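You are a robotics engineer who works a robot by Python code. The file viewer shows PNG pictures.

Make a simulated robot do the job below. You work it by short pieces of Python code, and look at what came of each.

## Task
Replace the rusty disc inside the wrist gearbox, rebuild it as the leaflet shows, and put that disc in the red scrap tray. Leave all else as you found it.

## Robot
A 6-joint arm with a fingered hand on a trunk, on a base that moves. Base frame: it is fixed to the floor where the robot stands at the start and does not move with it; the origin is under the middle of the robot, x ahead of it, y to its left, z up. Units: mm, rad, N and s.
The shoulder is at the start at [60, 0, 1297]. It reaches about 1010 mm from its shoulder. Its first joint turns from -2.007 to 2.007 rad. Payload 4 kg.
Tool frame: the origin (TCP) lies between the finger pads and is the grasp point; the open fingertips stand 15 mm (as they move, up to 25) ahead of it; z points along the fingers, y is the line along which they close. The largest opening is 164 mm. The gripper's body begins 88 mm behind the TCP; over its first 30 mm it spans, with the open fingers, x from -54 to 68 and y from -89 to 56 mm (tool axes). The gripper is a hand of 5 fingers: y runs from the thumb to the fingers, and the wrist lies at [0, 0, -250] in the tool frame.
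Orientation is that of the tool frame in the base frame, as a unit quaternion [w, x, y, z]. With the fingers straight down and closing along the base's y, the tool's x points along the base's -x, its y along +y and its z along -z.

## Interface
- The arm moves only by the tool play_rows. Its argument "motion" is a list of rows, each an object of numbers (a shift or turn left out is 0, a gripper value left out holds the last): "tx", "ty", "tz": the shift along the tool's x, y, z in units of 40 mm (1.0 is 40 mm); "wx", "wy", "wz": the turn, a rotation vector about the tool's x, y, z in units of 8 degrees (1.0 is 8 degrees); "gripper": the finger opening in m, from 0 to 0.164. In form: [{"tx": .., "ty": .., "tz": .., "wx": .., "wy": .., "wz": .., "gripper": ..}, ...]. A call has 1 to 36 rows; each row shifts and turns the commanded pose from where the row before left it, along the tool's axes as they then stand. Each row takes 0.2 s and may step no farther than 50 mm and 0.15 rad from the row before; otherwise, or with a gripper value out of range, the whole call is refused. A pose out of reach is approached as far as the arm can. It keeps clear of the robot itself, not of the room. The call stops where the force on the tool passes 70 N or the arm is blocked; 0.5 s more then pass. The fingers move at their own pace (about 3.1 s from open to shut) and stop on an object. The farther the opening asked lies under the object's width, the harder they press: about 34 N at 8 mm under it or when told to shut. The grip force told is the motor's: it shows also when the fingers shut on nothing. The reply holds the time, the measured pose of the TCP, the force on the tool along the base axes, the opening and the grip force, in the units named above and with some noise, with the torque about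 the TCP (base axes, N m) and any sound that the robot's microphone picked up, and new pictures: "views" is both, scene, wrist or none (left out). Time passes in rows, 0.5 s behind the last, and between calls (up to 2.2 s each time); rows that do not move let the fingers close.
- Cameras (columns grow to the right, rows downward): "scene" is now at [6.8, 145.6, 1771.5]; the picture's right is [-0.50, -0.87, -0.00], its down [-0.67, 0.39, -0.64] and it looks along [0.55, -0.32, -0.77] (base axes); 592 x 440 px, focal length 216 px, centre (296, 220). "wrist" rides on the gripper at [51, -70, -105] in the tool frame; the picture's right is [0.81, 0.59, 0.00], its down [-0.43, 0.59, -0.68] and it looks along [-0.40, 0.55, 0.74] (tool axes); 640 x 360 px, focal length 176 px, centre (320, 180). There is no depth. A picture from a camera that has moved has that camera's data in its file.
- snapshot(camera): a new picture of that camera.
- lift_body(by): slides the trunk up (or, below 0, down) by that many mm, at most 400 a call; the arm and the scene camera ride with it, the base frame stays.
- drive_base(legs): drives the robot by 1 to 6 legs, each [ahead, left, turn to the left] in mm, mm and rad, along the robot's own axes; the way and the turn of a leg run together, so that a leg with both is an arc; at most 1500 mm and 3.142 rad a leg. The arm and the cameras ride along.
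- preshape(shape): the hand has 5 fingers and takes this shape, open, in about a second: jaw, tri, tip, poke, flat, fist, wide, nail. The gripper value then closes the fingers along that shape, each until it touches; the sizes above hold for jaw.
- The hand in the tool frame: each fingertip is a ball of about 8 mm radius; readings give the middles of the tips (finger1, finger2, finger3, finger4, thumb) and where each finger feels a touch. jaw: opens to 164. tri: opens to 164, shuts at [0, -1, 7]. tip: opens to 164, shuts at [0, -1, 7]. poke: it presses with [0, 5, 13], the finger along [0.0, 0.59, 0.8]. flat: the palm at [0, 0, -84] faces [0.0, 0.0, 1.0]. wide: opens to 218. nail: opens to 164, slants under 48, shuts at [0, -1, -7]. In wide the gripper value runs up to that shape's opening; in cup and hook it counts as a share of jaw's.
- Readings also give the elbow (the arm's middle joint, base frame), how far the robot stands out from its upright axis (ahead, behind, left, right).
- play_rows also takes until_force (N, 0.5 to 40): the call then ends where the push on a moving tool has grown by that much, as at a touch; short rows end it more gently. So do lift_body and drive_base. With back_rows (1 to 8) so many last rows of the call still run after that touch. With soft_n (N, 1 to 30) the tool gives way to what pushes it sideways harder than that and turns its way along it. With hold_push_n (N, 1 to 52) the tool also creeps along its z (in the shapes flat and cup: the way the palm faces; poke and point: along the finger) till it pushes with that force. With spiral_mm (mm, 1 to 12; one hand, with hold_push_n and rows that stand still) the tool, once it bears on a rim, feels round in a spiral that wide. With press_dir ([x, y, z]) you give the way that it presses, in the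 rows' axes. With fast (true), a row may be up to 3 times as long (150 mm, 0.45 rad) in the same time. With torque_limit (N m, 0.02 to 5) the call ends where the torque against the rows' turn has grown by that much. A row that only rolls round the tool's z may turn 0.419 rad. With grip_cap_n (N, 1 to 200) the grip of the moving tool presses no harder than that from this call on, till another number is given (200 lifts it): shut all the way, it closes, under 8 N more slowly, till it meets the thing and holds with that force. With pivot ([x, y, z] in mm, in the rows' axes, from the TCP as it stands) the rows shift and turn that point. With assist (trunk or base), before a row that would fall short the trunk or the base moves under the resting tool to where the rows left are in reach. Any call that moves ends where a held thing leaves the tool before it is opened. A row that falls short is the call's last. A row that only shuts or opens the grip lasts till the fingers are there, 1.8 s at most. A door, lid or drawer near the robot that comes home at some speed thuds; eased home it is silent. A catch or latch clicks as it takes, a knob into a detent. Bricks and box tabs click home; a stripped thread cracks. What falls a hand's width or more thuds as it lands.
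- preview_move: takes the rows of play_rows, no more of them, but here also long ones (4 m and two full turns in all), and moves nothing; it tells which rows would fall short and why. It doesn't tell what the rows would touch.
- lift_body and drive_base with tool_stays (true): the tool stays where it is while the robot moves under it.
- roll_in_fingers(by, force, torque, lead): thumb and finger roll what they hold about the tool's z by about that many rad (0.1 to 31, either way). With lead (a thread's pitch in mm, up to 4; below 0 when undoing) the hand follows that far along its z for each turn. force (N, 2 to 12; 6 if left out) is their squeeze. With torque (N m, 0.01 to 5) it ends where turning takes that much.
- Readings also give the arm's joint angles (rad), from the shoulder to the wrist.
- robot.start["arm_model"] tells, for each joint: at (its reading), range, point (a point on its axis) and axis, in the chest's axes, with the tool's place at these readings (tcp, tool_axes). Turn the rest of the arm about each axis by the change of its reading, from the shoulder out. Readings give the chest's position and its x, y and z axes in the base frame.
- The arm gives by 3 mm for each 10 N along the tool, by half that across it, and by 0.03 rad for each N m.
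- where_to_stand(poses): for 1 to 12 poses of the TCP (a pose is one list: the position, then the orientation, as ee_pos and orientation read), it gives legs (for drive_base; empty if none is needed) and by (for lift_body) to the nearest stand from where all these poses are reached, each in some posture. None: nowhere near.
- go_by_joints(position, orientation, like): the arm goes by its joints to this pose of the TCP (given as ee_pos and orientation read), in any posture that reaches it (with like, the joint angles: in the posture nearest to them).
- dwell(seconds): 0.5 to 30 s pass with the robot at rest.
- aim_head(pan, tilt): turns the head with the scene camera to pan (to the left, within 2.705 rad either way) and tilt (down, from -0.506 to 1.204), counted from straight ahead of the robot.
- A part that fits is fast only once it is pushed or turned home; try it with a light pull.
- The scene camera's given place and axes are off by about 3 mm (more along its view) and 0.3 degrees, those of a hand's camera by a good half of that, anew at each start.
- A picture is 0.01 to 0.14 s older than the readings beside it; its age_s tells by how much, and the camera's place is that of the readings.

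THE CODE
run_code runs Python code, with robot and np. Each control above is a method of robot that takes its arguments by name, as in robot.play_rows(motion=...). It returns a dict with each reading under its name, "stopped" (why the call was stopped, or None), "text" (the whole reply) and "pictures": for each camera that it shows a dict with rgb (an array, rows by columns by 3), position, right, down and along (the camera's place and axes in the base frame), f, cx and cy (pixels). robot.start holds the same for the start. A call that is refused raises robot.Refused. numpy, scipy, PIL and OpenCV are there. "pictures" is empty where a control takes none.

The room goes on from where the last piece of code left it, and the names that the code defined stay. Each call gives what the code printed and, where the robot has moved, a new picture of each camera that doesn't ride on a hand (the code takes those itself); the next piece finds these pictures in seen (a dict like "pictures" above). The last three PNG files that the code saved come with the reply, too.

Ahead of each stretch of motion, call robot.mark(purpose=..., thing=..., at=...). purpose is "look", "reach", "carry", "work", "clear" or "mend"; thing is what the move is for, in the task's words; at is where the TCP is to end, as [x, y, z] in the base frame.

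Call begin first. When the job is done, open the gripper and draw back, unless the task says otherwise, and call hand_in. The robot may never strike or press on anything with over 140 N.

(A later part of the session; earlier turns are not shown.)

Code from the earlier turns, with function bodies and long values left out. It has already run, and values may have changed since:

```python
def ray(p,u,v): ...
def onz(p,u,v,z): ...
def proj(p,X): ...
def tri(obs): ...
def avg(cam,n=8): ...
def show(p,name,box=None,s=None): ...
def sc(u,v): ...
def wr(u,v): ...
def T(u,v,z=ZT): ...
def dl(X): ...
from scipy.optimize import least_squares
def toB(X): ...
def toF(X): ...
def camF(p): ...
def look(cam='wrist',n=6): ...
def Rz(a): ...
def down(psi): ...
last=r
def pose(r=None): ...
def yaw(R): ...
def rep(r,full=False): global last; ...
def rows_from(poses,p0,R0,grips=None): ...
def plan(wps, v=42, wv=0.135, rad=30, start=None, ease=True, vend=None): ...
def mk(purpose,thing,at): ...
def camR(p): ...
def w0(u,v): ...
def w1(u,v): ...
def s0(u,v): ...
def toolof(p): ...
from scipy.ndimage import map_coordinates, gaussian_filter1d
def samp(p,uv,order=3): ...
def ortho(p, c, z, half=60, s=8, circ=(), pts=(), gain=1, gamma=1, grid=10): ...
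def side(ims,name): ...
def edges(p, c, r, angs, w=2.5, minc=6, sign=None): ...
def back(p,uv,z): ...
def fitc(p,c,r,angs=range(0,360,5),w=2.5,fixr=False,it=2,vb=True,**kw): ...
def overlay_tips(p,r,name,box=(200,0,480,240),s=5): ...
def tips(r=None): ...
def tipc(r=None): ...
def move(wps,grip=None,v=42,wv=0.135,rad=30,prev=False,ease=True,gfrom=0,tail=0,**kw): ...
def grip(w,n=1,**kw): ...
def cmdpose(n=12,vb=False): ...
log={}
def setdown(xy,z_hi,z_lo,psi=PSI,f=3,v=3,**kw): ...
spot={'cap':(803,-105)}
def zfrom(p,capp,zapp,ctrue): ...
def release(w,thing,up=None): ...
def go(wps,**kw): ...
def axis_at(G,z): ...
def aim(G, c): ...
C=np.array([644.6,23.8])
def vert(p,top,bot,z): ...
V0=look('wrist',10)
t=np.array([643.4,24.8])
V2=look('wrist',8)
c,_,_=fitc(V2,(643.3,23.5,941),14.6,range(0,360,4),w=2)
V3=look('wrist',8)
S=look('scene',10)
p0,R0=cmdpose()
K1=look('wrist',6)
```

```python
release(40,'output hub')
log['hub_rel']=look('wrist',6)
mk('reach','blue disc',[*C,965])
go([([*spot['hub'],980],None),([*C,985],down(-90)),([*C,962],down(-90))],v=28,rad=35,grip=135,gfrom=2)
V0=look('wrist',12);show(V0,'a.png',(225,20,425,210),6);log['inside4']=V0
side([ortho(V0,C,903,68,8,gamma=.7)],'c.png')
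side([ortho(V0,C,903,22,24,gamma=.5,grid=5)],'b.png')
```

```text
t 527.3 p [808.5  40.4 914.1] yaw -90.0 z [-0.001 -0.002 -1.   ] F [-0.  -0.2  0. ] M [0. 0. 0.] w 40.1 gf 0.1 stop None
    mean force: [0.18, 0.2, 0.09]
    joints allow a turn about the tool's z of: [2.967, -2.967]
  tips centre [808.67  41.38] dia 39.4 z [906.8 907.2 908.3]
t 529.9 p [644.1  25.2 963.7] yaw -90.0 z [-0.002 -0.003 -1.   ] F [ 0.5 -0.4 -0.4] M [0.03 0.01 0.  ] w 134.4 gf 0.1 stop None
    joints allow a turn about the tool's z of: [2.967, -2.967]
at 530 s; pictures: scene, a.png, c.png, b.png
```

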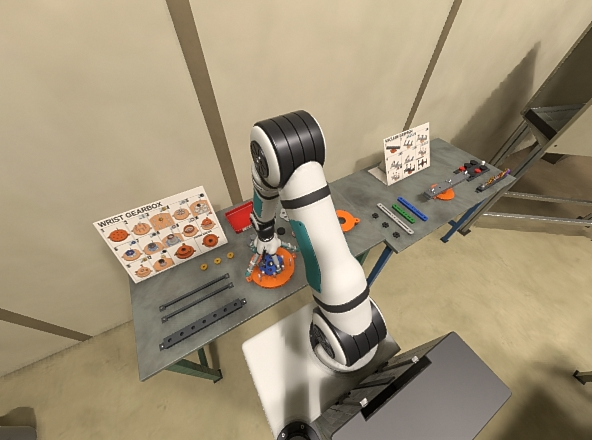

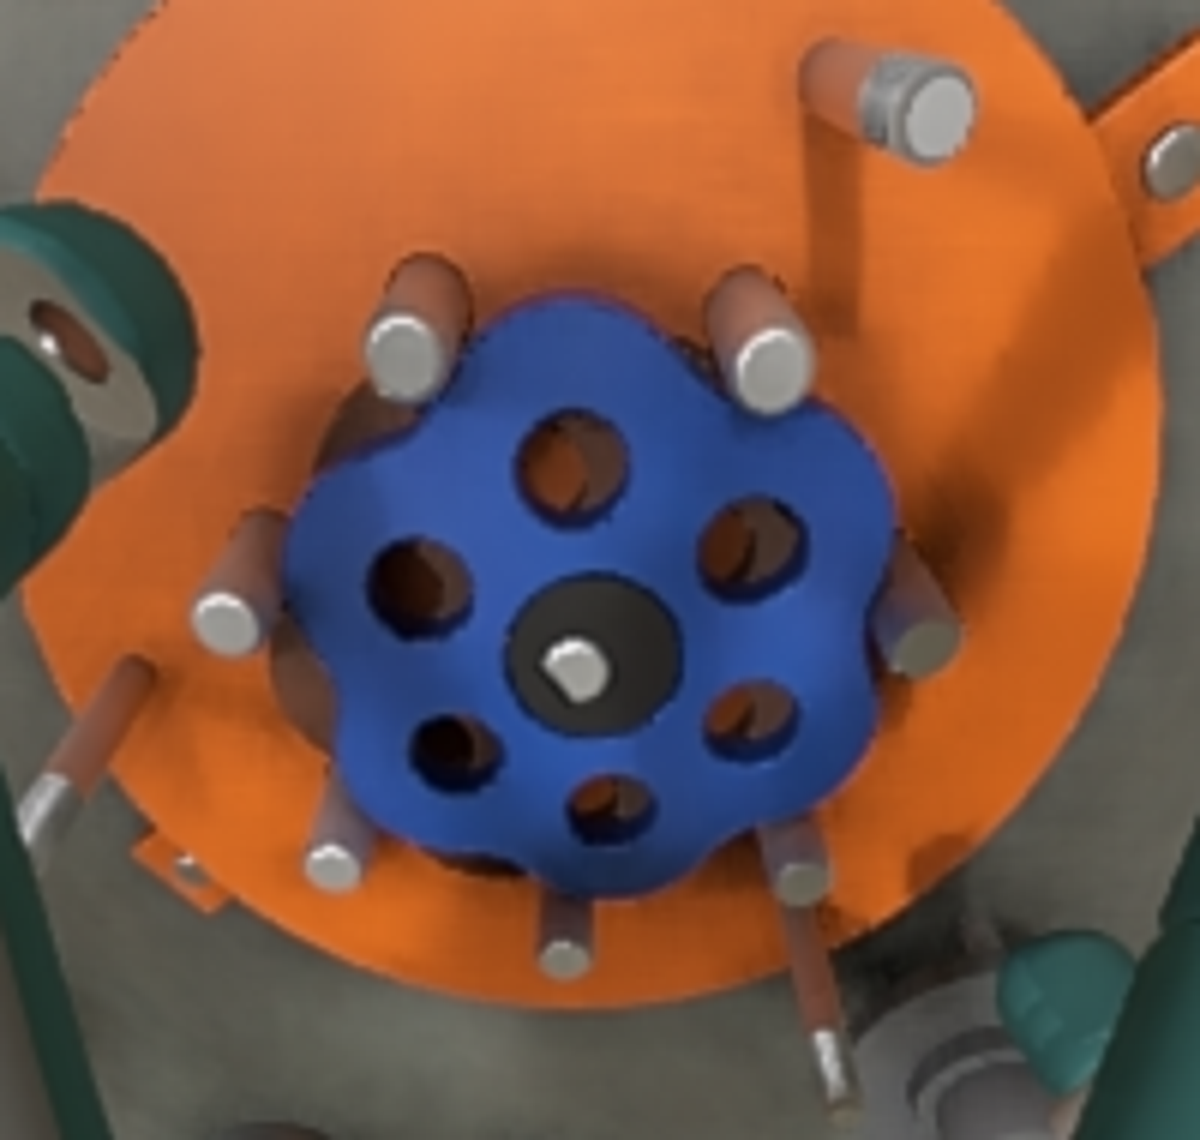

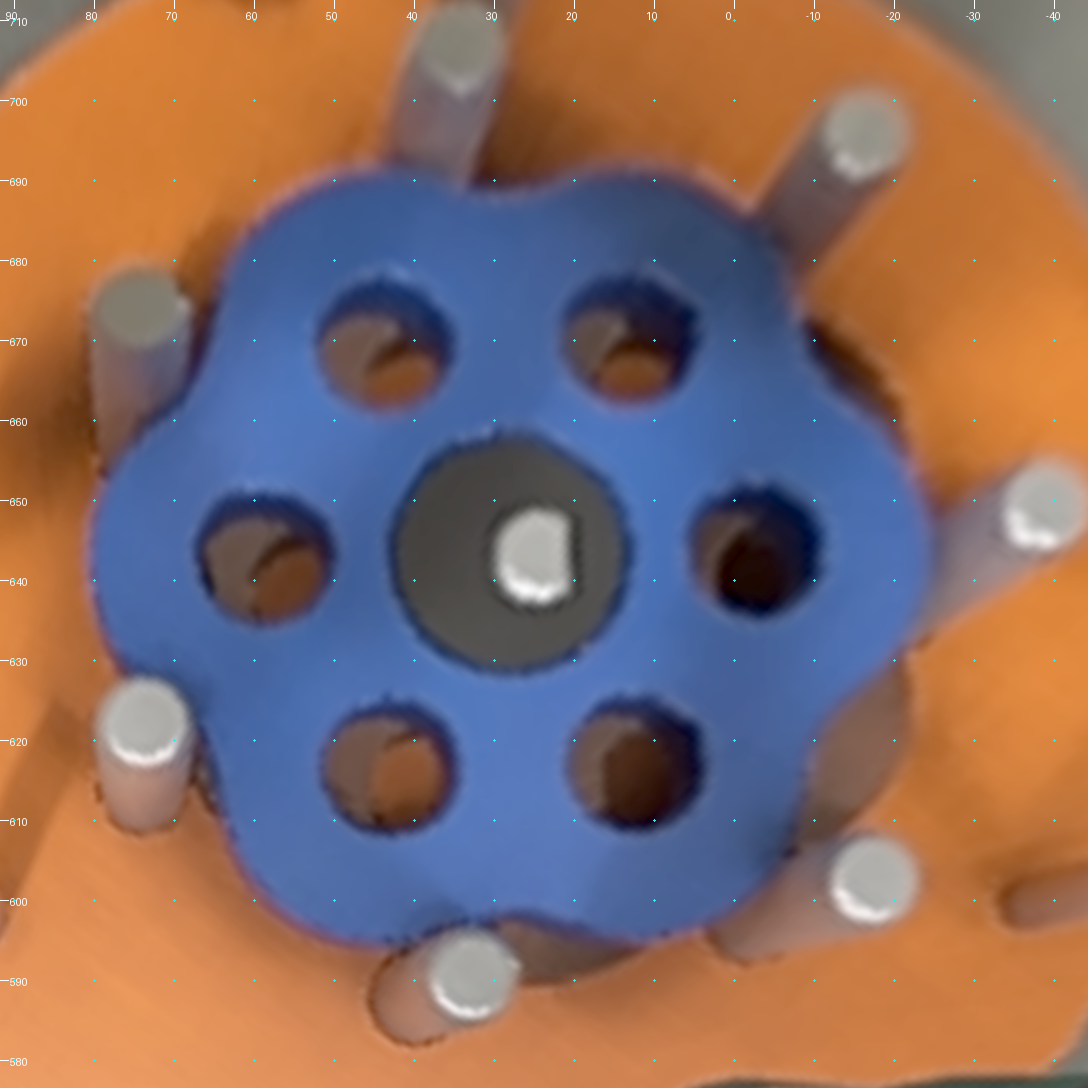

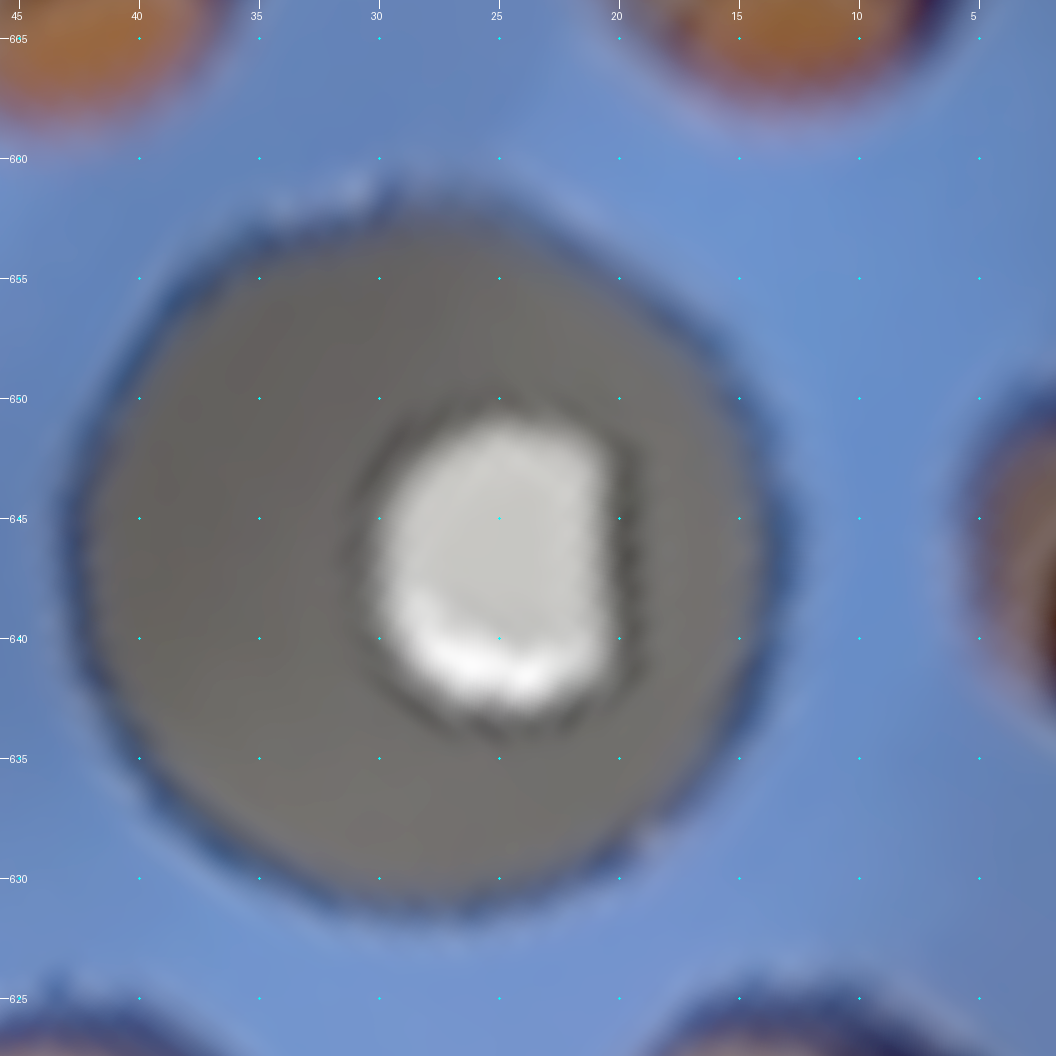

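```python
def cyc(n=360,R=55,e=3.5,rp=6.0):
    t=np.linspace(0,2*np.pi,n,endpoint=False)
    z=R*np.exp(1j*t)+e*np.exp(7j*t); dz=1j*R*np.exp(1j*t)+7j*e*np.exp(7j*t)
    nrm=-1j*dz/abs(dz); return z-rp*nrm,nrm     # lobe tip at angle 0
def circ(c,r,n,out=True):
    u=np.exp(1j*np.linspace(0,2*np.pi,n,endpoint=False));return c+r*u,u*(1 if out else -1)
def edgepts(p,P,N,z,w=2.0,minc=5,sign=None):
    # P,N complex points / normals in the plane z ; returns offsets along N and weights
    t=np.linspace(-w,w,41);Q=P[:,None]+N[:,None]*t
    uv=proj(p,np.stack([Q.real,Q.imag,np.zeros(Q.shape)+np.reshape(z,(-1,1))],-1));col=samp(p,uv)
    gr=gaussian_filter1d(col,1.5,axis=1,order=1,mode='nearest')*40/(2*w)
    m=np.linalg.norm(gr,axis=-1) if sign is None else gr@np.array(sign,float)
    k=np.clip(m.argmax(1),1,39);i=np.arange(len(P))
    den=(m[i,k-1]-2*m[i,k]+m[i,k+1]);dk=np.where(abs(den)>1e-9,0.5*(m[i,k-1]-m[i,k+1])/np.where(abs(den)>1e-9,den,1),0)
    ok=(m.argmax(1)==k)&(m[i,k]>minc)&(uv[:,20,0]>2)&(uv[:,20,0]<638)&(uv[:,20,1]>2)&(uv[:,20,1]<358)
    off=t[k]+np.clip(dk,-1,1)*(t[1]-t[0])
    return (P+N*off),ok
def fitmodel(p,M,N,c,th,z,w=2.0,it=3,scale=False,grow=False,sign=None,minc=5,vb=True,far=None,fixth=False,name=''):
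    # rigid 2D fit of model outline (M,N complex) at height z. far: keep only edges whose wall is hidden
    c=complex(c[0],c[1]);th=np.radians(th);s=1.;g=0.
    cam=complex(*p['position'][:2])
    for k in range(it):
        E=np.exp(1j*th);P=c+s*M*E+g*N*E;Nn=N*E
        X,ok=edgepts(p,P,Nn,z,w if k==0 else min(w,1.5),minc,sign)
        if far is not None: ok&=((np.conj(Nn)*(P-cam)).real/abs(P-cam)>far)
        def f(x):
            E=np.exp(1j*(th if fixth else x[2]));return np.r_[(np.conj(N[ok]*E)*(X[ok]-(x[0]+1j*x[1]+(x[3] if scale else 1)*M[ok]*E))).real-(x[4] if grow else 0),1e-3*(x[3]-1),1e-3*x[4],1e-4*(x[2]-th)]
        o=least_squares(f,[c.real,c.imag,th,s,g],loss='cauchy',f_scale=.25)
        c=complex(o.x[0],o.x[1]);th=th if fixth else o.x[2];s=o.x[3] if scale else 1;g=o.x[4] if grow else 0
    out=dict(c=np.array([c.real,c.imag]),th=np.degrees(th),s=s,g=g,z=z,pts=X[ok],res=o.fun[:-3])
    if vb: print(name,'c',out['c'].round(2),'th %.2f s %.4f g %.2f'%(out['th'],s,g),'n',ok.sum(),'inl',(abs(o.fun[:-3])<.5).sum(),'med %.2f'%np.median(abs(o.fun[:-3])),'z',z, ('z_scale %.1f'%(p['position'][2]+(z-p['position'][2])/s)) if scale else '')
    return out
def cat(L): return np.concatenate([a for a,b in L]),np.concatenate([b for a,b in L])
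PINA=270+np.arange(7)*360/7
PINS=55*np.exp(1j*np.radians(PINA))
pinM=cat([circ(q,4.7,24) for q in PINS])
def discM(holeang=0,hr=8.5,HR=31): return cat([cyc(240)]+[circ(HR*np.exp(1j*np.radians(holeang+60*k)),hr,24,False) for k in range(6)]+[circ(0,15,40,False)])
for nm in ['inside0','inside1','inside2','inside3','inside4']:
    G=log[nm]
    fitmodel(G,*pinM,(643.3,24),0,914,w=2.5,scale=True,grow=True,far=-0.2,name=nm)
fitmodel(V0,*cyc(240),(643.3,28),30,903,scale=True,grow=True,far=-.1,name='outline')
fitmodel(V0,*cat([circ(31*np.exp(1j*np.radians(60*k)),8.5,24,False) for k in range(6)]),(643.3,28),30,903,scale=True,grow=True,name='holes')
fitc(V0,(643.3,28,903),14.7,w=1.5)
```

```text
inside0 c [645.62  23.42] th 0.70 s 1.0136 g 0.47 n 98 inl 79 med 0.19 z 914 z_scale 916.1
inside1 c [643.32  23.46] th 0.71 s 1.0122 g 0.53 n 99 inl 85 med 0.17 z 914 z_scale 915.4
inside2 c [643.24  23.47] th 0.56 s 1.0144 g 0.14 n 93 inl 76 med 0.20 z 914 z_scale 916.2
inside3 c [645.23  22.75] th 0.64 s 1.0157 g 0.17 n 80 inl 60 med 0.18 z 914 z_scale 916.4
inside4 c [643.96  23.84] th 0.56 s 1.0151 g 0.22 n 98 inl 82 med 0.11 z 914 z_scale 916.3
outline c [643.34  27.97] th 30.71 s 1.0441 g -2.36 n 167 inl 129 med 0.27 z 903 z_scale 910.0
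holes c [643.24  28.09] th 30.91 s 0.9854 g -0.23 n 144 inl 123 med 0.23 z 903 z_scale 900.6
circle [643.33  28.01 903.  ] r 15.35 n 72 med res 0.11 inl 70
at 530 s; pictures: none, as the robot has not moved
```

```python
for z in (901,902,903):
  for e in (3.5,4.0):
    fitmodel(V0,*cyc(240,56,e,7),(643.3,28),30,z,grow=True,far=-.1,name='e %.1f'%e)
PINA=270.6+np.arange(7)*360/7
PINS=56*np.exp(1j*np.radians(PINA));STUDS=85*np.exp(1j*np.radians([-0.1,119.9,239.9]))
pinM=cat([circ(q,5.0,24) for q in PINS])
OUT,OUTN=cyc(720,56,3.5,7)
def grasp(dc,dth,phi,tcpz,op=6):
    E=np.exp(1j*np.radians(dth));P=dc+OUT*E;N=OUTN*E
    U=np.exp(1j*np.radians(phi+np.array([36,-36,180])))
    def sd(q):
        i=np.argmin(abs(P-q));return (np.conj(N[i])*(q-P[i])).real,N[i]
    o=least_squares(lambda x:[sd(x[0]+1j*x[1]+x[2]*u)[0]-7 for u in U],[dc.real,dc.imag,56],diff_step=1e-3,x_scale=1)
    h=o.x[0]+1j*o.x[1];rho=o.x[2]
    ang=[np.degrees(np.angle(sd(h+rho*u)[1]/u)) for u in U]
    pc=[min(abs(h+(rho+k)*u-PINS).min() for k in(0,op))-5-9 for u in U]
    def link(u,pts):
        best=1e9
        for (r0,z0),(r1,z1) in zip(pts[:-1],pts[1:]):
            for s in np.linspace(0,1,12):
                q=h+(r0+s*(r1-r0))*u;z=tcpz-(z0+s*(z1-z0))
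                best=min(best,np.hypot(np.maximum(abs(q-STUDS).min()-4,0),max(z-942,0))-11)
        return best
    sc_=[link(u,[(rho+op,7),(rho+op+6,-16),(76,-49),(50,-85)]) for u in U]
    ic=[link(np.exp(1j*np.radians(phi+a)),[(94,5),(89,-18),(76,-48),(50,-85)]) for a in(108,-108)]
    return h,rho,np.round(ang),np.round(pc,1),np.round(sc_,1),np.round(ic,1)
for nm,dc,dth,tz in(('blue',4j,30.7,905),('low',-4j,0.7,898)):
    print(nm)
    for phi in range(0,360,2):
        h,rho,ang,pc,sc_,ic=grasp(dc,dth,phi,tz)
        if pc.min()>2 and sc_.min()>0: print(phi,'h',np.round(h,1),'rho %.1f'%rho,'normals',ang,'pins',pc,'studs',sc_,'idle',ic)
```

```text
e 3.5 c [644.07  27.57] th 31.05 s 1.0000 g 0.47 n 167 inl 121 med 0.33 z 901 
e 4.0 c [644.2   27.38] th 30.87 s 1.0000 g 0.23 n 167 inl 121 med 0.29 z 901 
e 3.5 c [643.65  27.83] th 31.06 s 1.0000 g 0.17 n 167 inl 123 med 0.30 z 902 
e 4.0 c [643.77  27.67] th 30.83 s 1.0000 g -0.05 n 167 inl 123 med 0.28 z 902 
e 3.5 c [643.25  28.08] th 31.02 s 1.0000 g -0.13 n 167 inl 124 med 0.27 z 903 
e 4.0 c [643.34  27.96] th 30.78 s 1.0000 g -0.34 n 167 inl 120 med 0.27 z 903 
blue
12 h (1.2+2.4j) rho 57.5 normals [ 15.   3. -17.] pins [2.9 2.5 7.5] studs [49.6 17.  50.3] idle [-11.   20.7]
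60 h (1.8+7.3j) rho 56.3 normals [ 2. -3.  6.] pins [10.5  3.2  4. ] studs [22.  25.6  3.7] idle [44.9 44.7]
62 h (1.9+7.2j) rho 56.3 normals [  4.  -1. -10.] pins [8.8 4.9 6.2] studs [19.6 28.   3.6] idle [47.5 42.1]
64 h (1.8+6.8j) rho 56.5 normals [  6.  -0. -19.] pins [6.8 6.5 8.2] studs [16.9 30.2  3.7] idle [50.2 39.8]
66 h (1.8+6.2j) rho 56.8 normals [  8.   1. -22.] pins [ 4.8  7.9 10.2] studs [14.2 32.1  4.1] idle [53.1 37.7]
68 h (1.8+5.6j) rho 57.1 normals [ 10.   2. -21.] pins [2.8 9.2 8. ] studs [11.6 34.   4.9] idle [56.  35.6]
114 h (-1.8+5.7j) rho 57.0 normals [-2. -9. 22.] pins [8.6 3.5 8.9] studs [23.6 39.  54.9] idle [16.6 -0.1]
116 h (-1.9+6.4j) rho 56.7 normals [-1. -7. 21.] pins [7.3 5.5 9.5] studs [25.4 36.7 57.2] idle [14.2  3.6]
118 h (-1.9+6.9j) rho 56.4 normals [-0. -5. 17.] pins [5.9 7.5 7.3] studs [27.3 34.4 59.4] idle [11.6  7. ]
120 h (-1.9+7.2j) rho 56.3 normals [ 2. -3.  6.] pins [4.3 9.4 5.3] studs [29.3 32.2 57.7] idle [ 8.8 10.3]
122 h (-1.8+7.2j) rho 56.3 normals [  4.  -1. -10.] pins [ 2.4 11.1  3.1] studs [31.4 30.1 55.4] idle [ 5.6 13.2]
low
216 h (-2.7-5j) rho 56.8 normals [  8.   1. -22.] pins [7.  3.6 5. ] studs [ 2.1 57.2 32.6] idle [41.2 -1.6]
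218 h (-2.3-4.5j) rho 57.1 normals [ 10.   2. -21.] pins [5.  5.  7.2] studs [ 4.9 55.6 35.4] idle [37.9 -4.1]
220 h (-2.1-3.9j) rho 57.4 normals [ 12.   2. -19.] pins [2.9 6.3 9.6] studs [ 7.7 54.1 38.1] idle [34.6 -6.7]
at 530 s; pictures: none, as the robot has not moved
```

```python
for phi in range(0,360,2):
    h,rho,ang,pc,sc_,ic=grasp(-4j,0.7,phi,898)
    if pc.min()>0: print(phi,'h',np.round(h,1),'rho %.1f'%rho,'normals',ang,'pins',pc,'studs',sc_,'idle',ic)
side([ortho(log['bear_rel'],(877,-204),870,70,5),ortho(log['cover_rel'],(877,-204),870,70,5)],'a.png')
side([ortho(log['cap_rel'],(877,-204),870,70,5),ortho(log['inside0'],(877,-204),870,70,5)],'b.png')
```

```text
212 h (-3.2-5.8j) rho 56.3 normals [  4.  -1. -10.] pins [11.   0.5  0.8] studs [-3.4 60.6 27.1] idle [47.3  3.8]
214 h (-3-5.5j) rho 56.5 normals [  6.  -0. -19.] pins [9.1 2.1 2.8] studs [-0.7 58.8 29.8] idle [44.4  1. ]
216 h (-2.7-5j) rho 56.8 normals [  8.   1. -22.] pins [7.  3.6 5. ] studs [ 2.1 57.2 32.6] idle [41.2 -1.6]
218 h (-2.3-4.5j) rho 57.1 normals [ 10.   2. -21.] pins [5.  5.  7.2] studs [ 4.9 55.6 35.4] idle [37.9 -4.1]
220 h (-2.1-3.9j) rho 57.4 normals [ 12.   2. -19.] pins [2.9 6.3 9.6] studs [ 7.7 54.1 38.1] idle [34.6 -6.7]
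222 h (-1.9-3.2j) rho 57.5 normals [ 15.   3. -17.] pins [0.8 7.6 9. ] studs [10.4 52.5 40.8] idle [31.2 -9.3]
264 h (0.7-6.4j) rho 57.0 normals [-2. -9. 22.] pins [12.1  0.7  3.1] studs [60.9 -1.6 36.2] idle [-3.6 40.9]
266 h (0.4-7j) rho 56.7 normals [-1. -7. 21.] pins [10.8  2.8  5.4] studs [62.5 -4.4 33.4] idle [-1.2 44.2]
268 h (0.2-7.5j) rho 56.4 normals [-0. -5. 17.] pins [9.4 4.8 7.6] studs [62.3 -7.1 30.7] idle [ 1.3 47.4]
270 h (0.1-7.7j) rho 56.3 normals [ 2. -3.  6.] pins [7.8 6.7 9.8] studs [60.5 -9.4 27.9] idle [ 4.  50.3]
272 h (-0-7.7j) rho 56.3 normals [  4.  -1. -10.] pins [6.  8.4 8.9] studs [ 58.4 -10.9  25.2] idle [ 7.  52.8]
274 h (-0.2-7.3j) rho 56.5 normals [  6.  -0. -19.] pins [4.1 9.9 6.7] studs [ 56.1 -10.9  22.5] idle [10.2 55.1]
276 h (-0.4-6.8j) rho 56.8 normals [  8.   1. -22.] pins [ 2.  11.3  4.5] studs [53.8 -9.8 19.6] idle [13.6 57.2]
320 h (1.9-3.4j) rho 57.5 normals [ -4. -14.  17.] pins [ 7.   1.5 10. ] studs [-3.2 45.5 16.7] idle [57.7 21. ]
322 h (2.1-4j) rho 57.3 normals [ -3. -11.  20.] pins [5.7 3.6 8.6] studs [-4.7 47.8 19.7] idle [55.6 17.7]
324 h (2.5-4.6j) rho 57.0 normals [-2. -9. 22.] pins [4.3 5.7 6.3] studs [-6.1 50.2 22.7] idle [53.5 14.3]
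326 h (2.8-5.1j) rho 56.7 normals [-1. -7. 21.] pins [2.9 7.8 4.1] studs [-7.1 52.6 25.6] idle [51.4 10.9]
328 h (3.1-5.5j) rho 56.4 normals [-0. -5. 17.] pins [1.5 9.8 2. ] studs [-7.6 54.9 28.5] idle [49.2  7.7]
at 530 s; pictures: a.png, b.png
```

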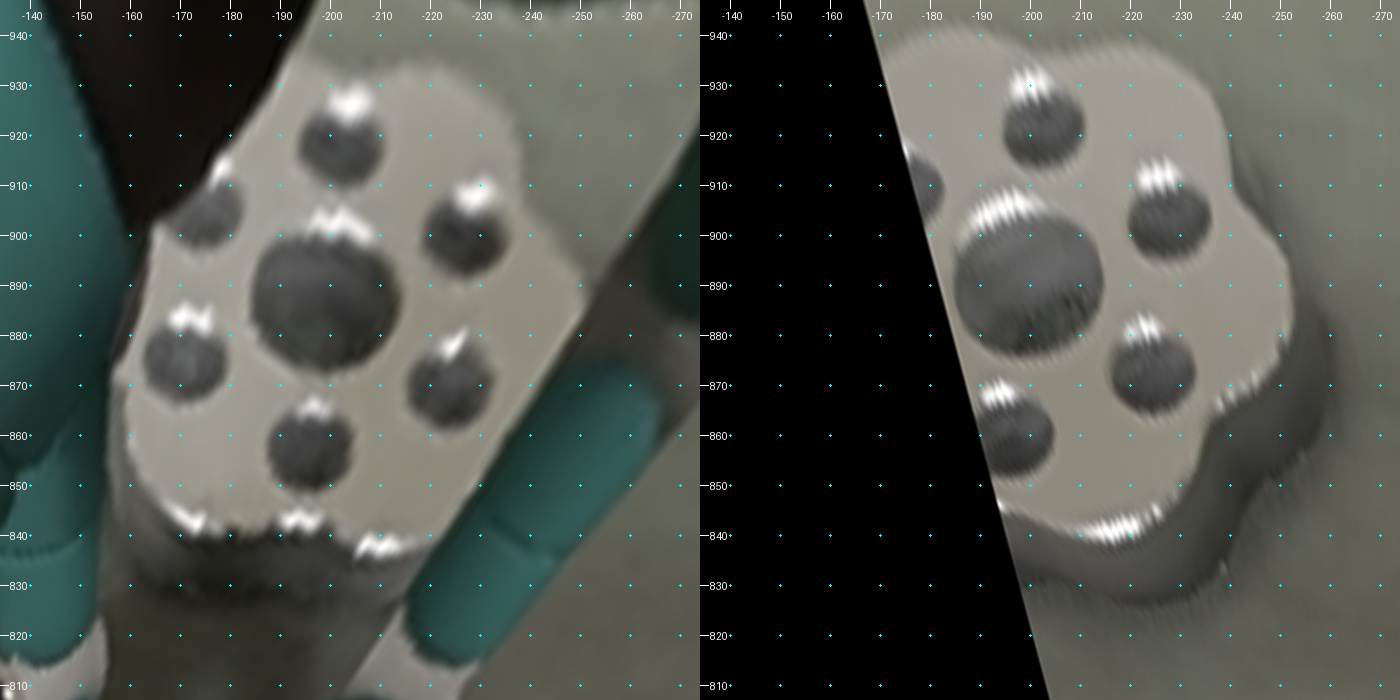

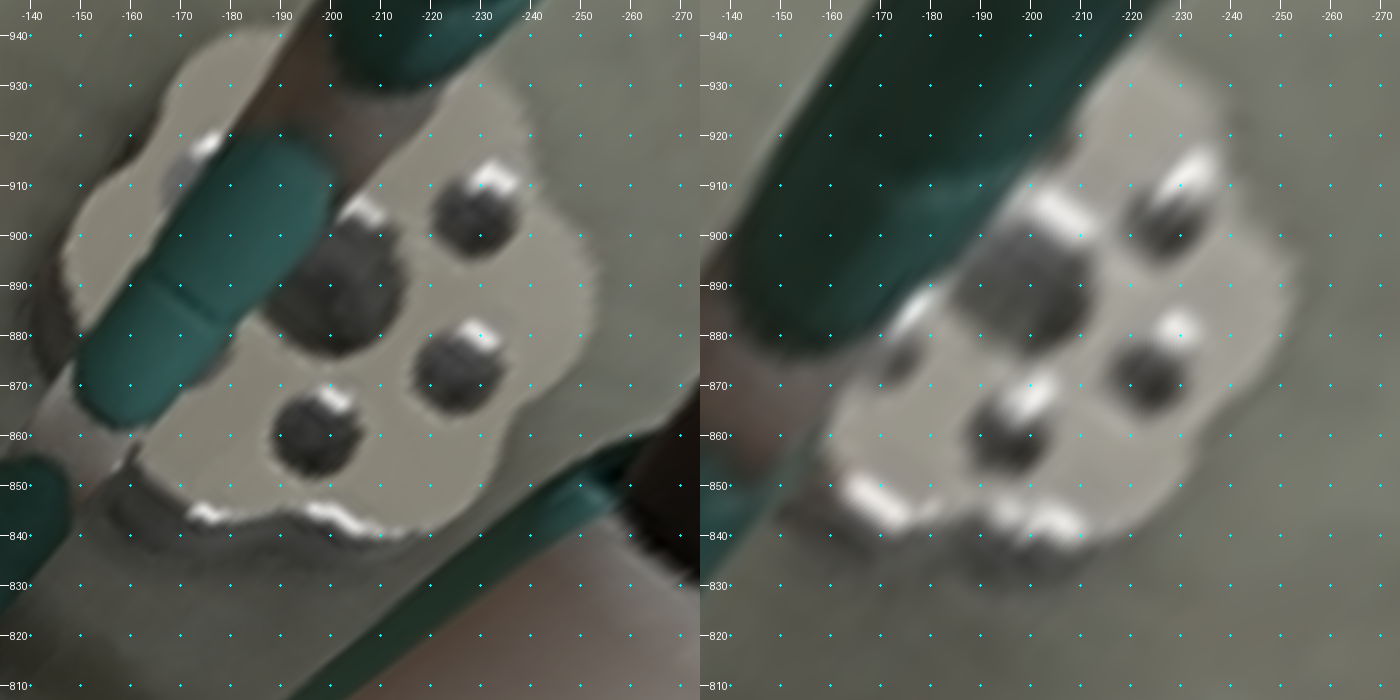

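```python
H=log['hub_rel']
show(H,'a.png',(0,0,260,130),6)
side([ortho(H,(670,24),902,50,7,gamma=.7),ortho(V0,(670,24),902,50,7,gamma=.7)],'b.png')
side([ortho(H,(690,24),882,60,6,gamma=.7),ortho(V0,(644,24),882,60,6,gamma=.7)],'c.png')
print(H['position'],V0['position'])
```

```text
[ 737.26379243   90.91859199 1019.8       ] [ 573.98070023   74.05704397 1068.4       ]
at 530 s; pictures: a.png, b.png, c.png
```

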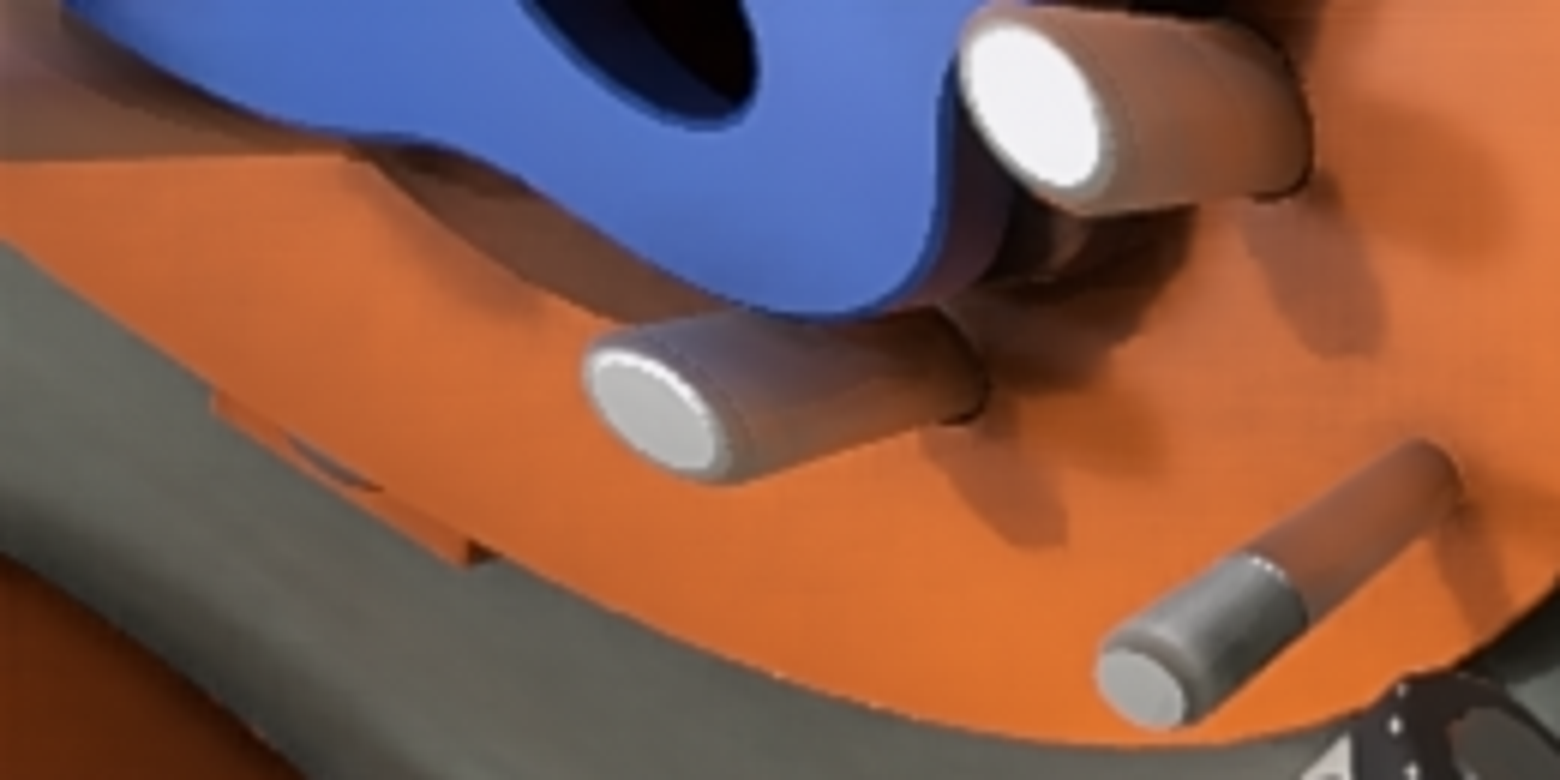

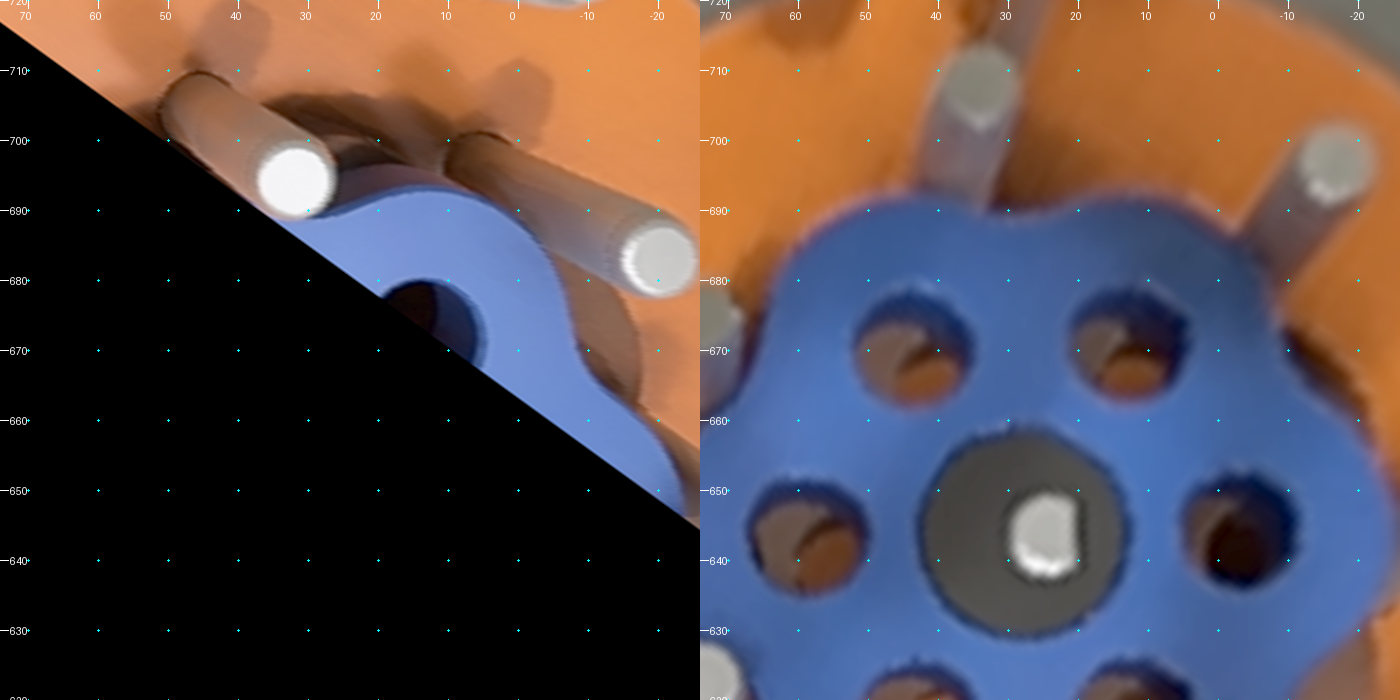

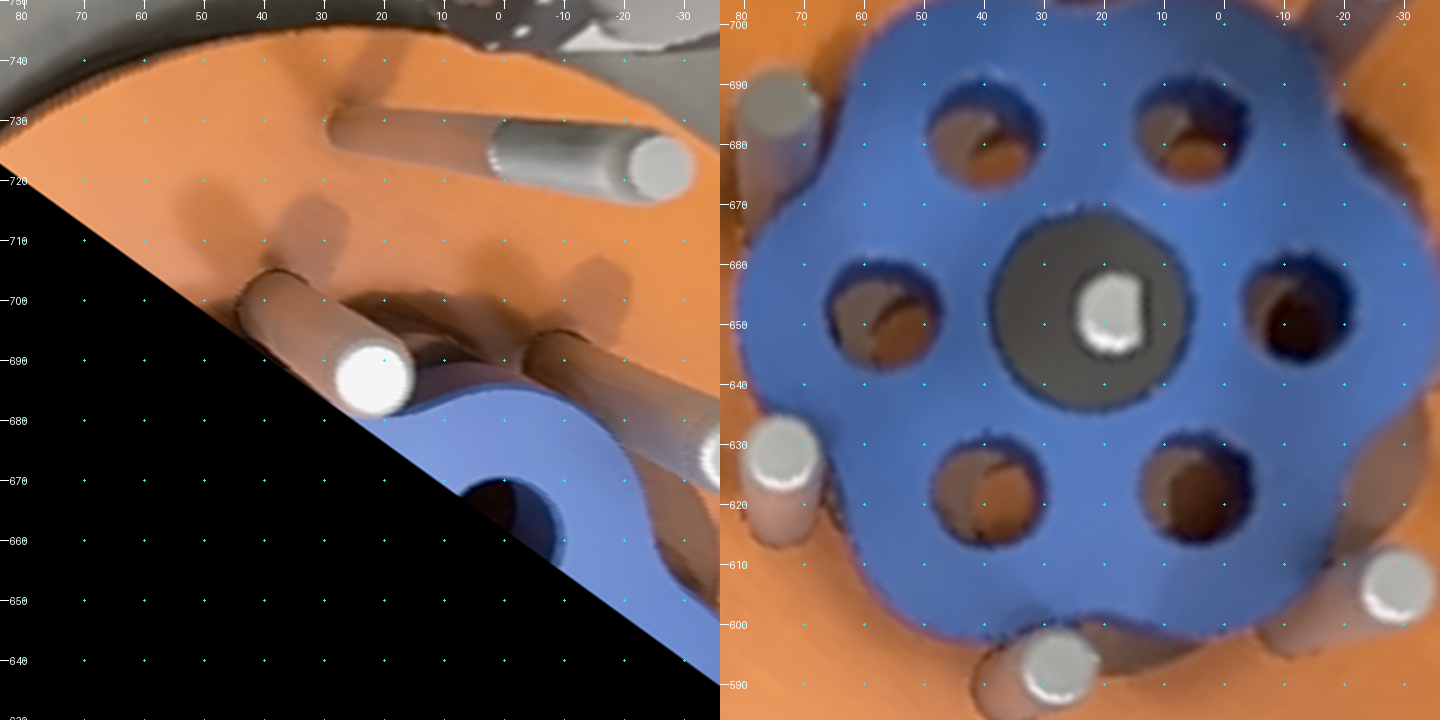

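```python
pinM=cat([circ(q,5.0,24) for q in PINS])
ZP=913.5
def reg(G,guess=(643.5,24),vb=True):
    o=fitmodel(G,*pinM,guess,0,ZP,w=2.5,far=-0.2,fixth=False,grow=True,name='pins',vb=vb);return o['c']
holesM=lambda a:cat([circ(30.7*np.exp(1j*np.radians(a+60*k)),8.25,24,False) for k in range(6)])
Cc=np.array([643.8,24.7])
hb=np.array([-1.9,7.1])
mk('reach','blue disc',[*(Cc+hb),906])
move([([*(Cc+hb),962],down(24)),([*(Cc+hb),934],down(29))],v=16,wv=0.145,grip=110,rad=6)
V1=look('wrist',10);show(V1,'a.png',(200,20,440,240),5)
c=reg(V1)
o=fitmodel(V1,*holesM(0),c+[0,4],30.8,902.4,name='holes')
t=aim(V1,o['c']+[-1.9,3.1]);log['blue0']=V1
T_=tips();side([ortho(V1,C,902.4,80,6,gamma=.7,circ=[(a[0],a[1],8) for a in T_])],'b.png')
```

```text
t 533.9 p [641.4  31.9 934.5] yaw 28.9 z [-0.004  0.003 -1.   ] F [ 0.6  0.2 -0.9] M [ 0.01 -0.03  0.03] w 110.4 gf 0.1 stop None
    joints allow a turn about the tool's z of: [5.061, -0.873]
pins c [644.31  23.73] th 0.52 s 1.0000 g -0.33 n 90 inl 64 med 0.24 z 913.5 
holes c [643.87  26.65] th 30.82 s 1.0000 g 0.00 n 144 inl 109 med 0.23 z 902.4 
  off [ 1.39 -2.06] aim [642.98  29.71] camz-cmdz -0.9
at 534 s; pictures: scene, a.png, b.png
```

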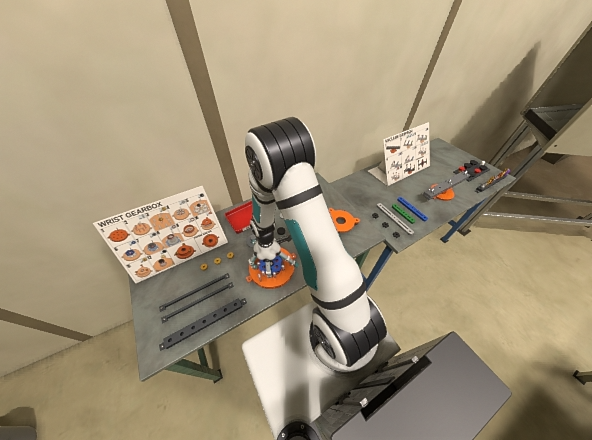

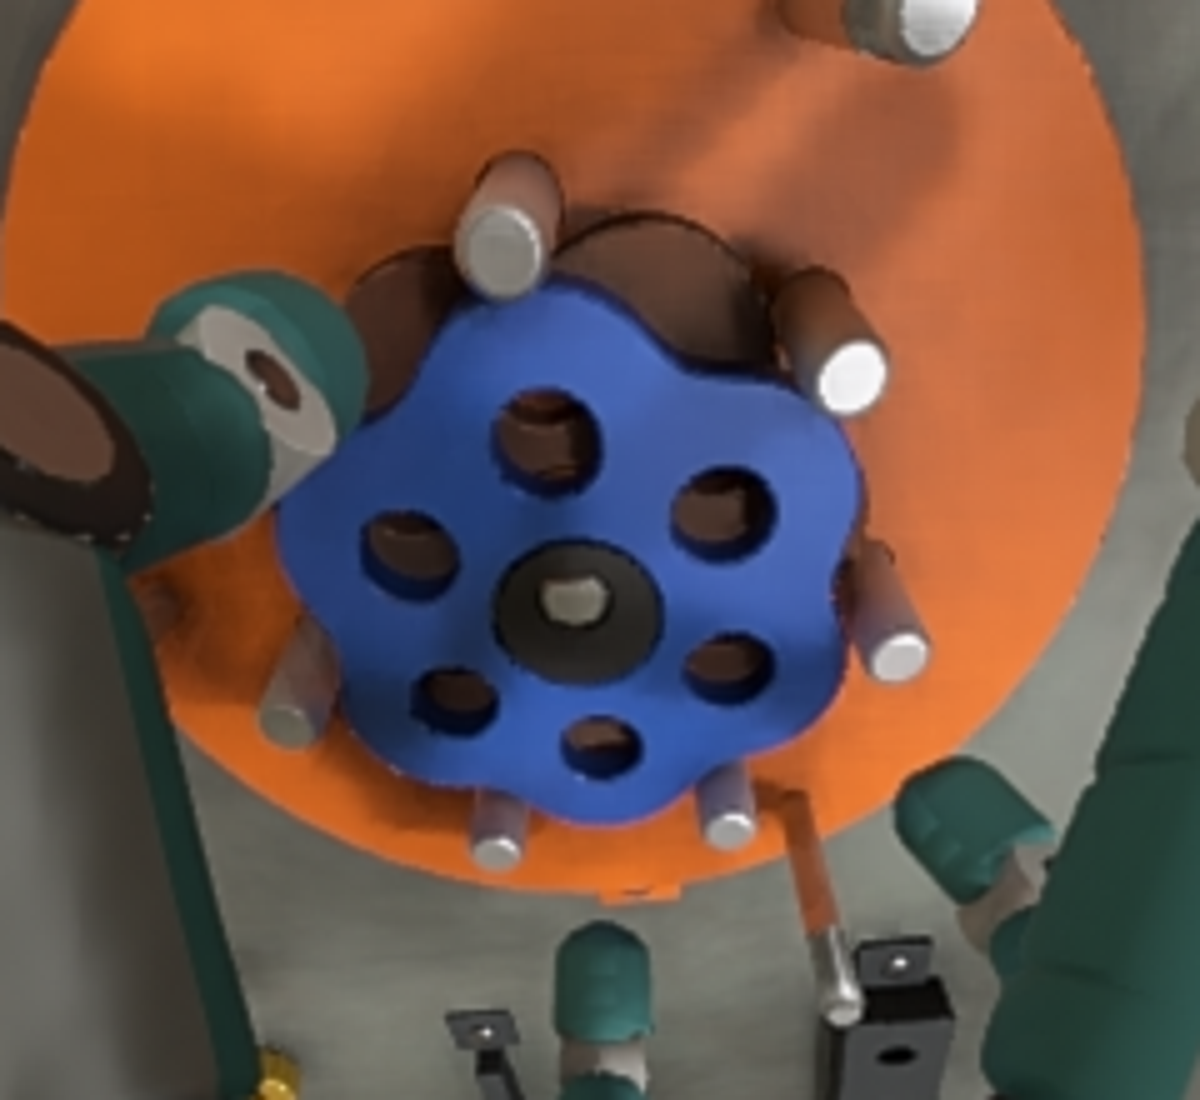

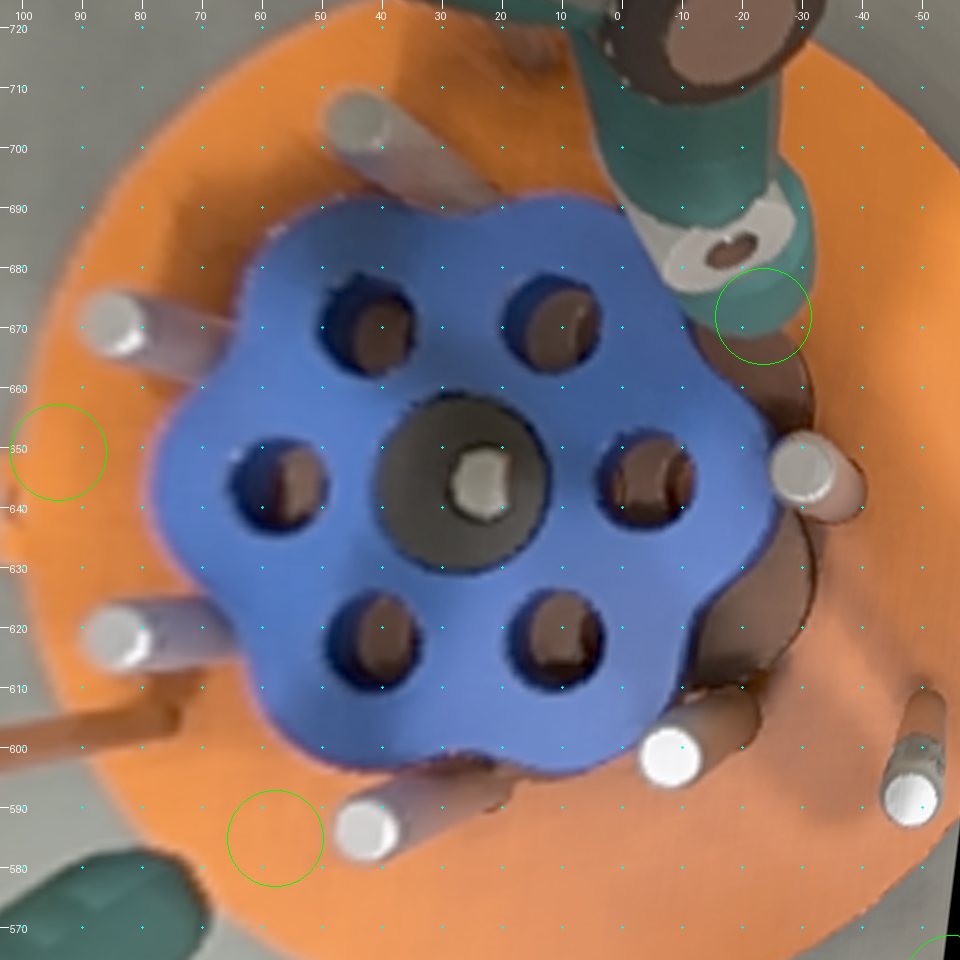

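```python
t=np.array([642.8,30.4])
move([([*t,915],down(29))],v=8,until_force=4)
assert not last['stopped']
r=move([([*t,902],down(29))],v=2,ease=False,until_force=3)
tipc();cmdpose(vb=True)
V2=look('wrist',8);show(V2,'a.png',(200,20,440,240),5)
c=reg(V2);o=fitmodel(V2,*holesM(0),c+[0,4],30.8,901.6,name='holes');aim(V2,o['c']+[-1.9,3.1])
```

```text
t 535.1 p [642.3  30.3 915.3] yaw 28.9 z [-0.004  0.003 -1.   ] F [-0.5  0.2 -0.4] M [-0.02  0.01  0.01] w 110.4 gf 0.0 stop None
    joints allow a turn about the tool's z of: [5.061, -0.873]
t 537.2 p [643.9  29.4 905.3] yaw 28.8 z [-0.001 -0.003 -1.   ] F [-0.1 -0.   1.9] M [-0.07 -0.03 -0.05] w 110.2 gf 0.0 stop stopped in row 7: the force on the tool changed by as much as was asked; the commanded pose now lies on the row's line, as far along as the tool got
    touch: [-, -, -, -, [-0.4, -61.7, 13.1]]
    joints allow a turn about the tool's z of: [5.061, -0.873]
    stopped in row 7: the force on the tool changed by as much as was asked; the commanded pose now lies on the row's line, as far along as the tool got
  tips centre [644.41  29.16] dia 109.6 z [897.8 898.5 898. ]
  cmd [642.84  30.42 904.52] yaw 29.0 [-8.e-04 -5.e-04 -1.e+00] meas-cmd [ 1.  -1.1  0.8]
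pins c [643.42  22.46] th 0.25 s 1.0000 g -0.65 n 95 inl 50 med 0.41 z 913.5 
holes c [643.01  25.44] th 30.91 s 1.0000 g 0.00 n 144 inl 123 med 0.19 z 901.6 
  off [-0.59 -0.03] aim [642.18  30.39] camz-cmdz -1.3
at 537 s; pictures: scene, a.png
```

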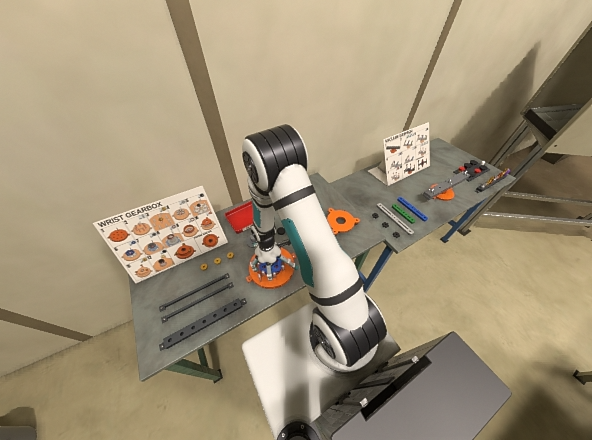

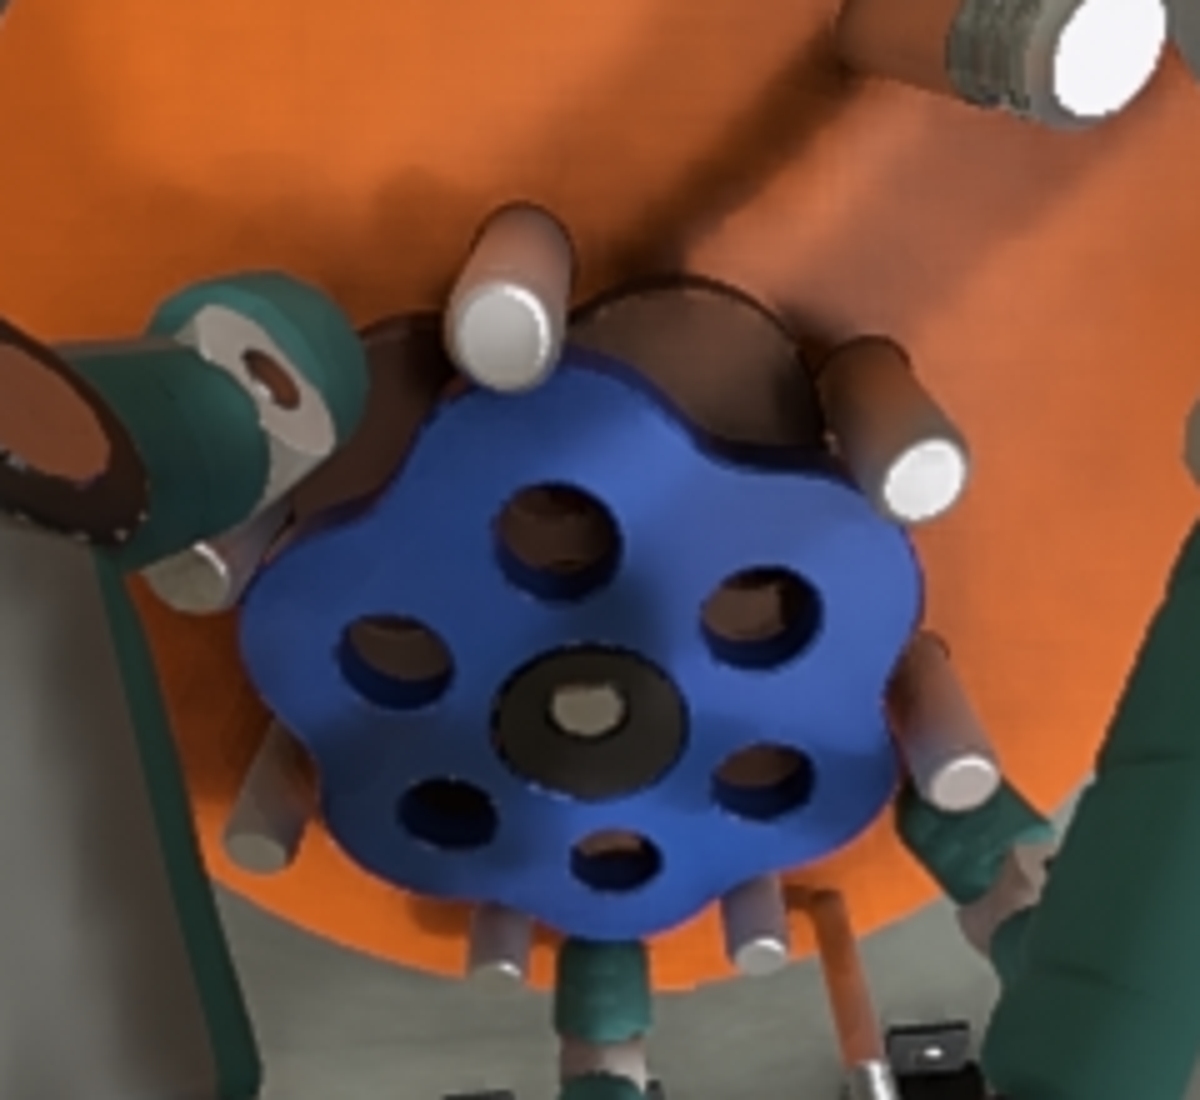

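```python
p0,R0=cmdpose()
r=move([([642.6,30.4,905.6],down(29))],v=2,ease=False,grip=88,tail=5,grip_cap_n=16)
tipc();print(r['fingertips']);cmdpose(vb=True)
V2=look('wrist',8);show(V2,'a.png',(200,20,440,240),5)
c=reg(V2);o=fitmodel(V2,*holesM(0),c+[0,4],30.8,901.6,name='holes');aim(V2,o['c']+[-1.9,3.1])
```

```text
t 538.9 p [642.7  29.4 906.6] yaw 28.9 z [-0.002 -0.001 -1.   ] F [-0.6  0.5  4.5] M [-0.02 -0.01  0.01] w 88.5 gf 9.5 stop None
    mean force: [0.08, 0.37, 1.91]
    touch: [-, [28.7, 40.5, 5.4], [-30.6, 40.4, 5.6], -, [0.8, -50.2, 6.6]]
    joints allow a turn about the tool's z of: [5.061, -0.873]
  tips centre [642.87  29.41] dia 89.6 z [900.8 900.4 900.2]
[[101.3, -32.3, -1.8], [31.4, 42.2, 5.9], [-31.5, 42.4, 6.1], [-103.2, -33.3, -3.4], [-0.5, -52.9, 6.4]]
  cmd [642.67  30.67 905.6 ] yaw 29.0 [-0.e+00 -4.e-04 -1.e+00] meas-cmd [ 0.  -1.2  1. ]
pins c [643.69  22.87] th 0.45 s 1.0000 g -0.38 n 97 inl 62 med 0.33 z 913.5 
holes c [643.11  25.38] th 30.44 s 1.0000 g 0.00 n 144 inl 118 med 0.21 z 901.6 
  off [ 0.51 -0.86] aim [643.12  29.84] camz-cmdz -0.7
at 539 s; pictures: scene, a.png
```

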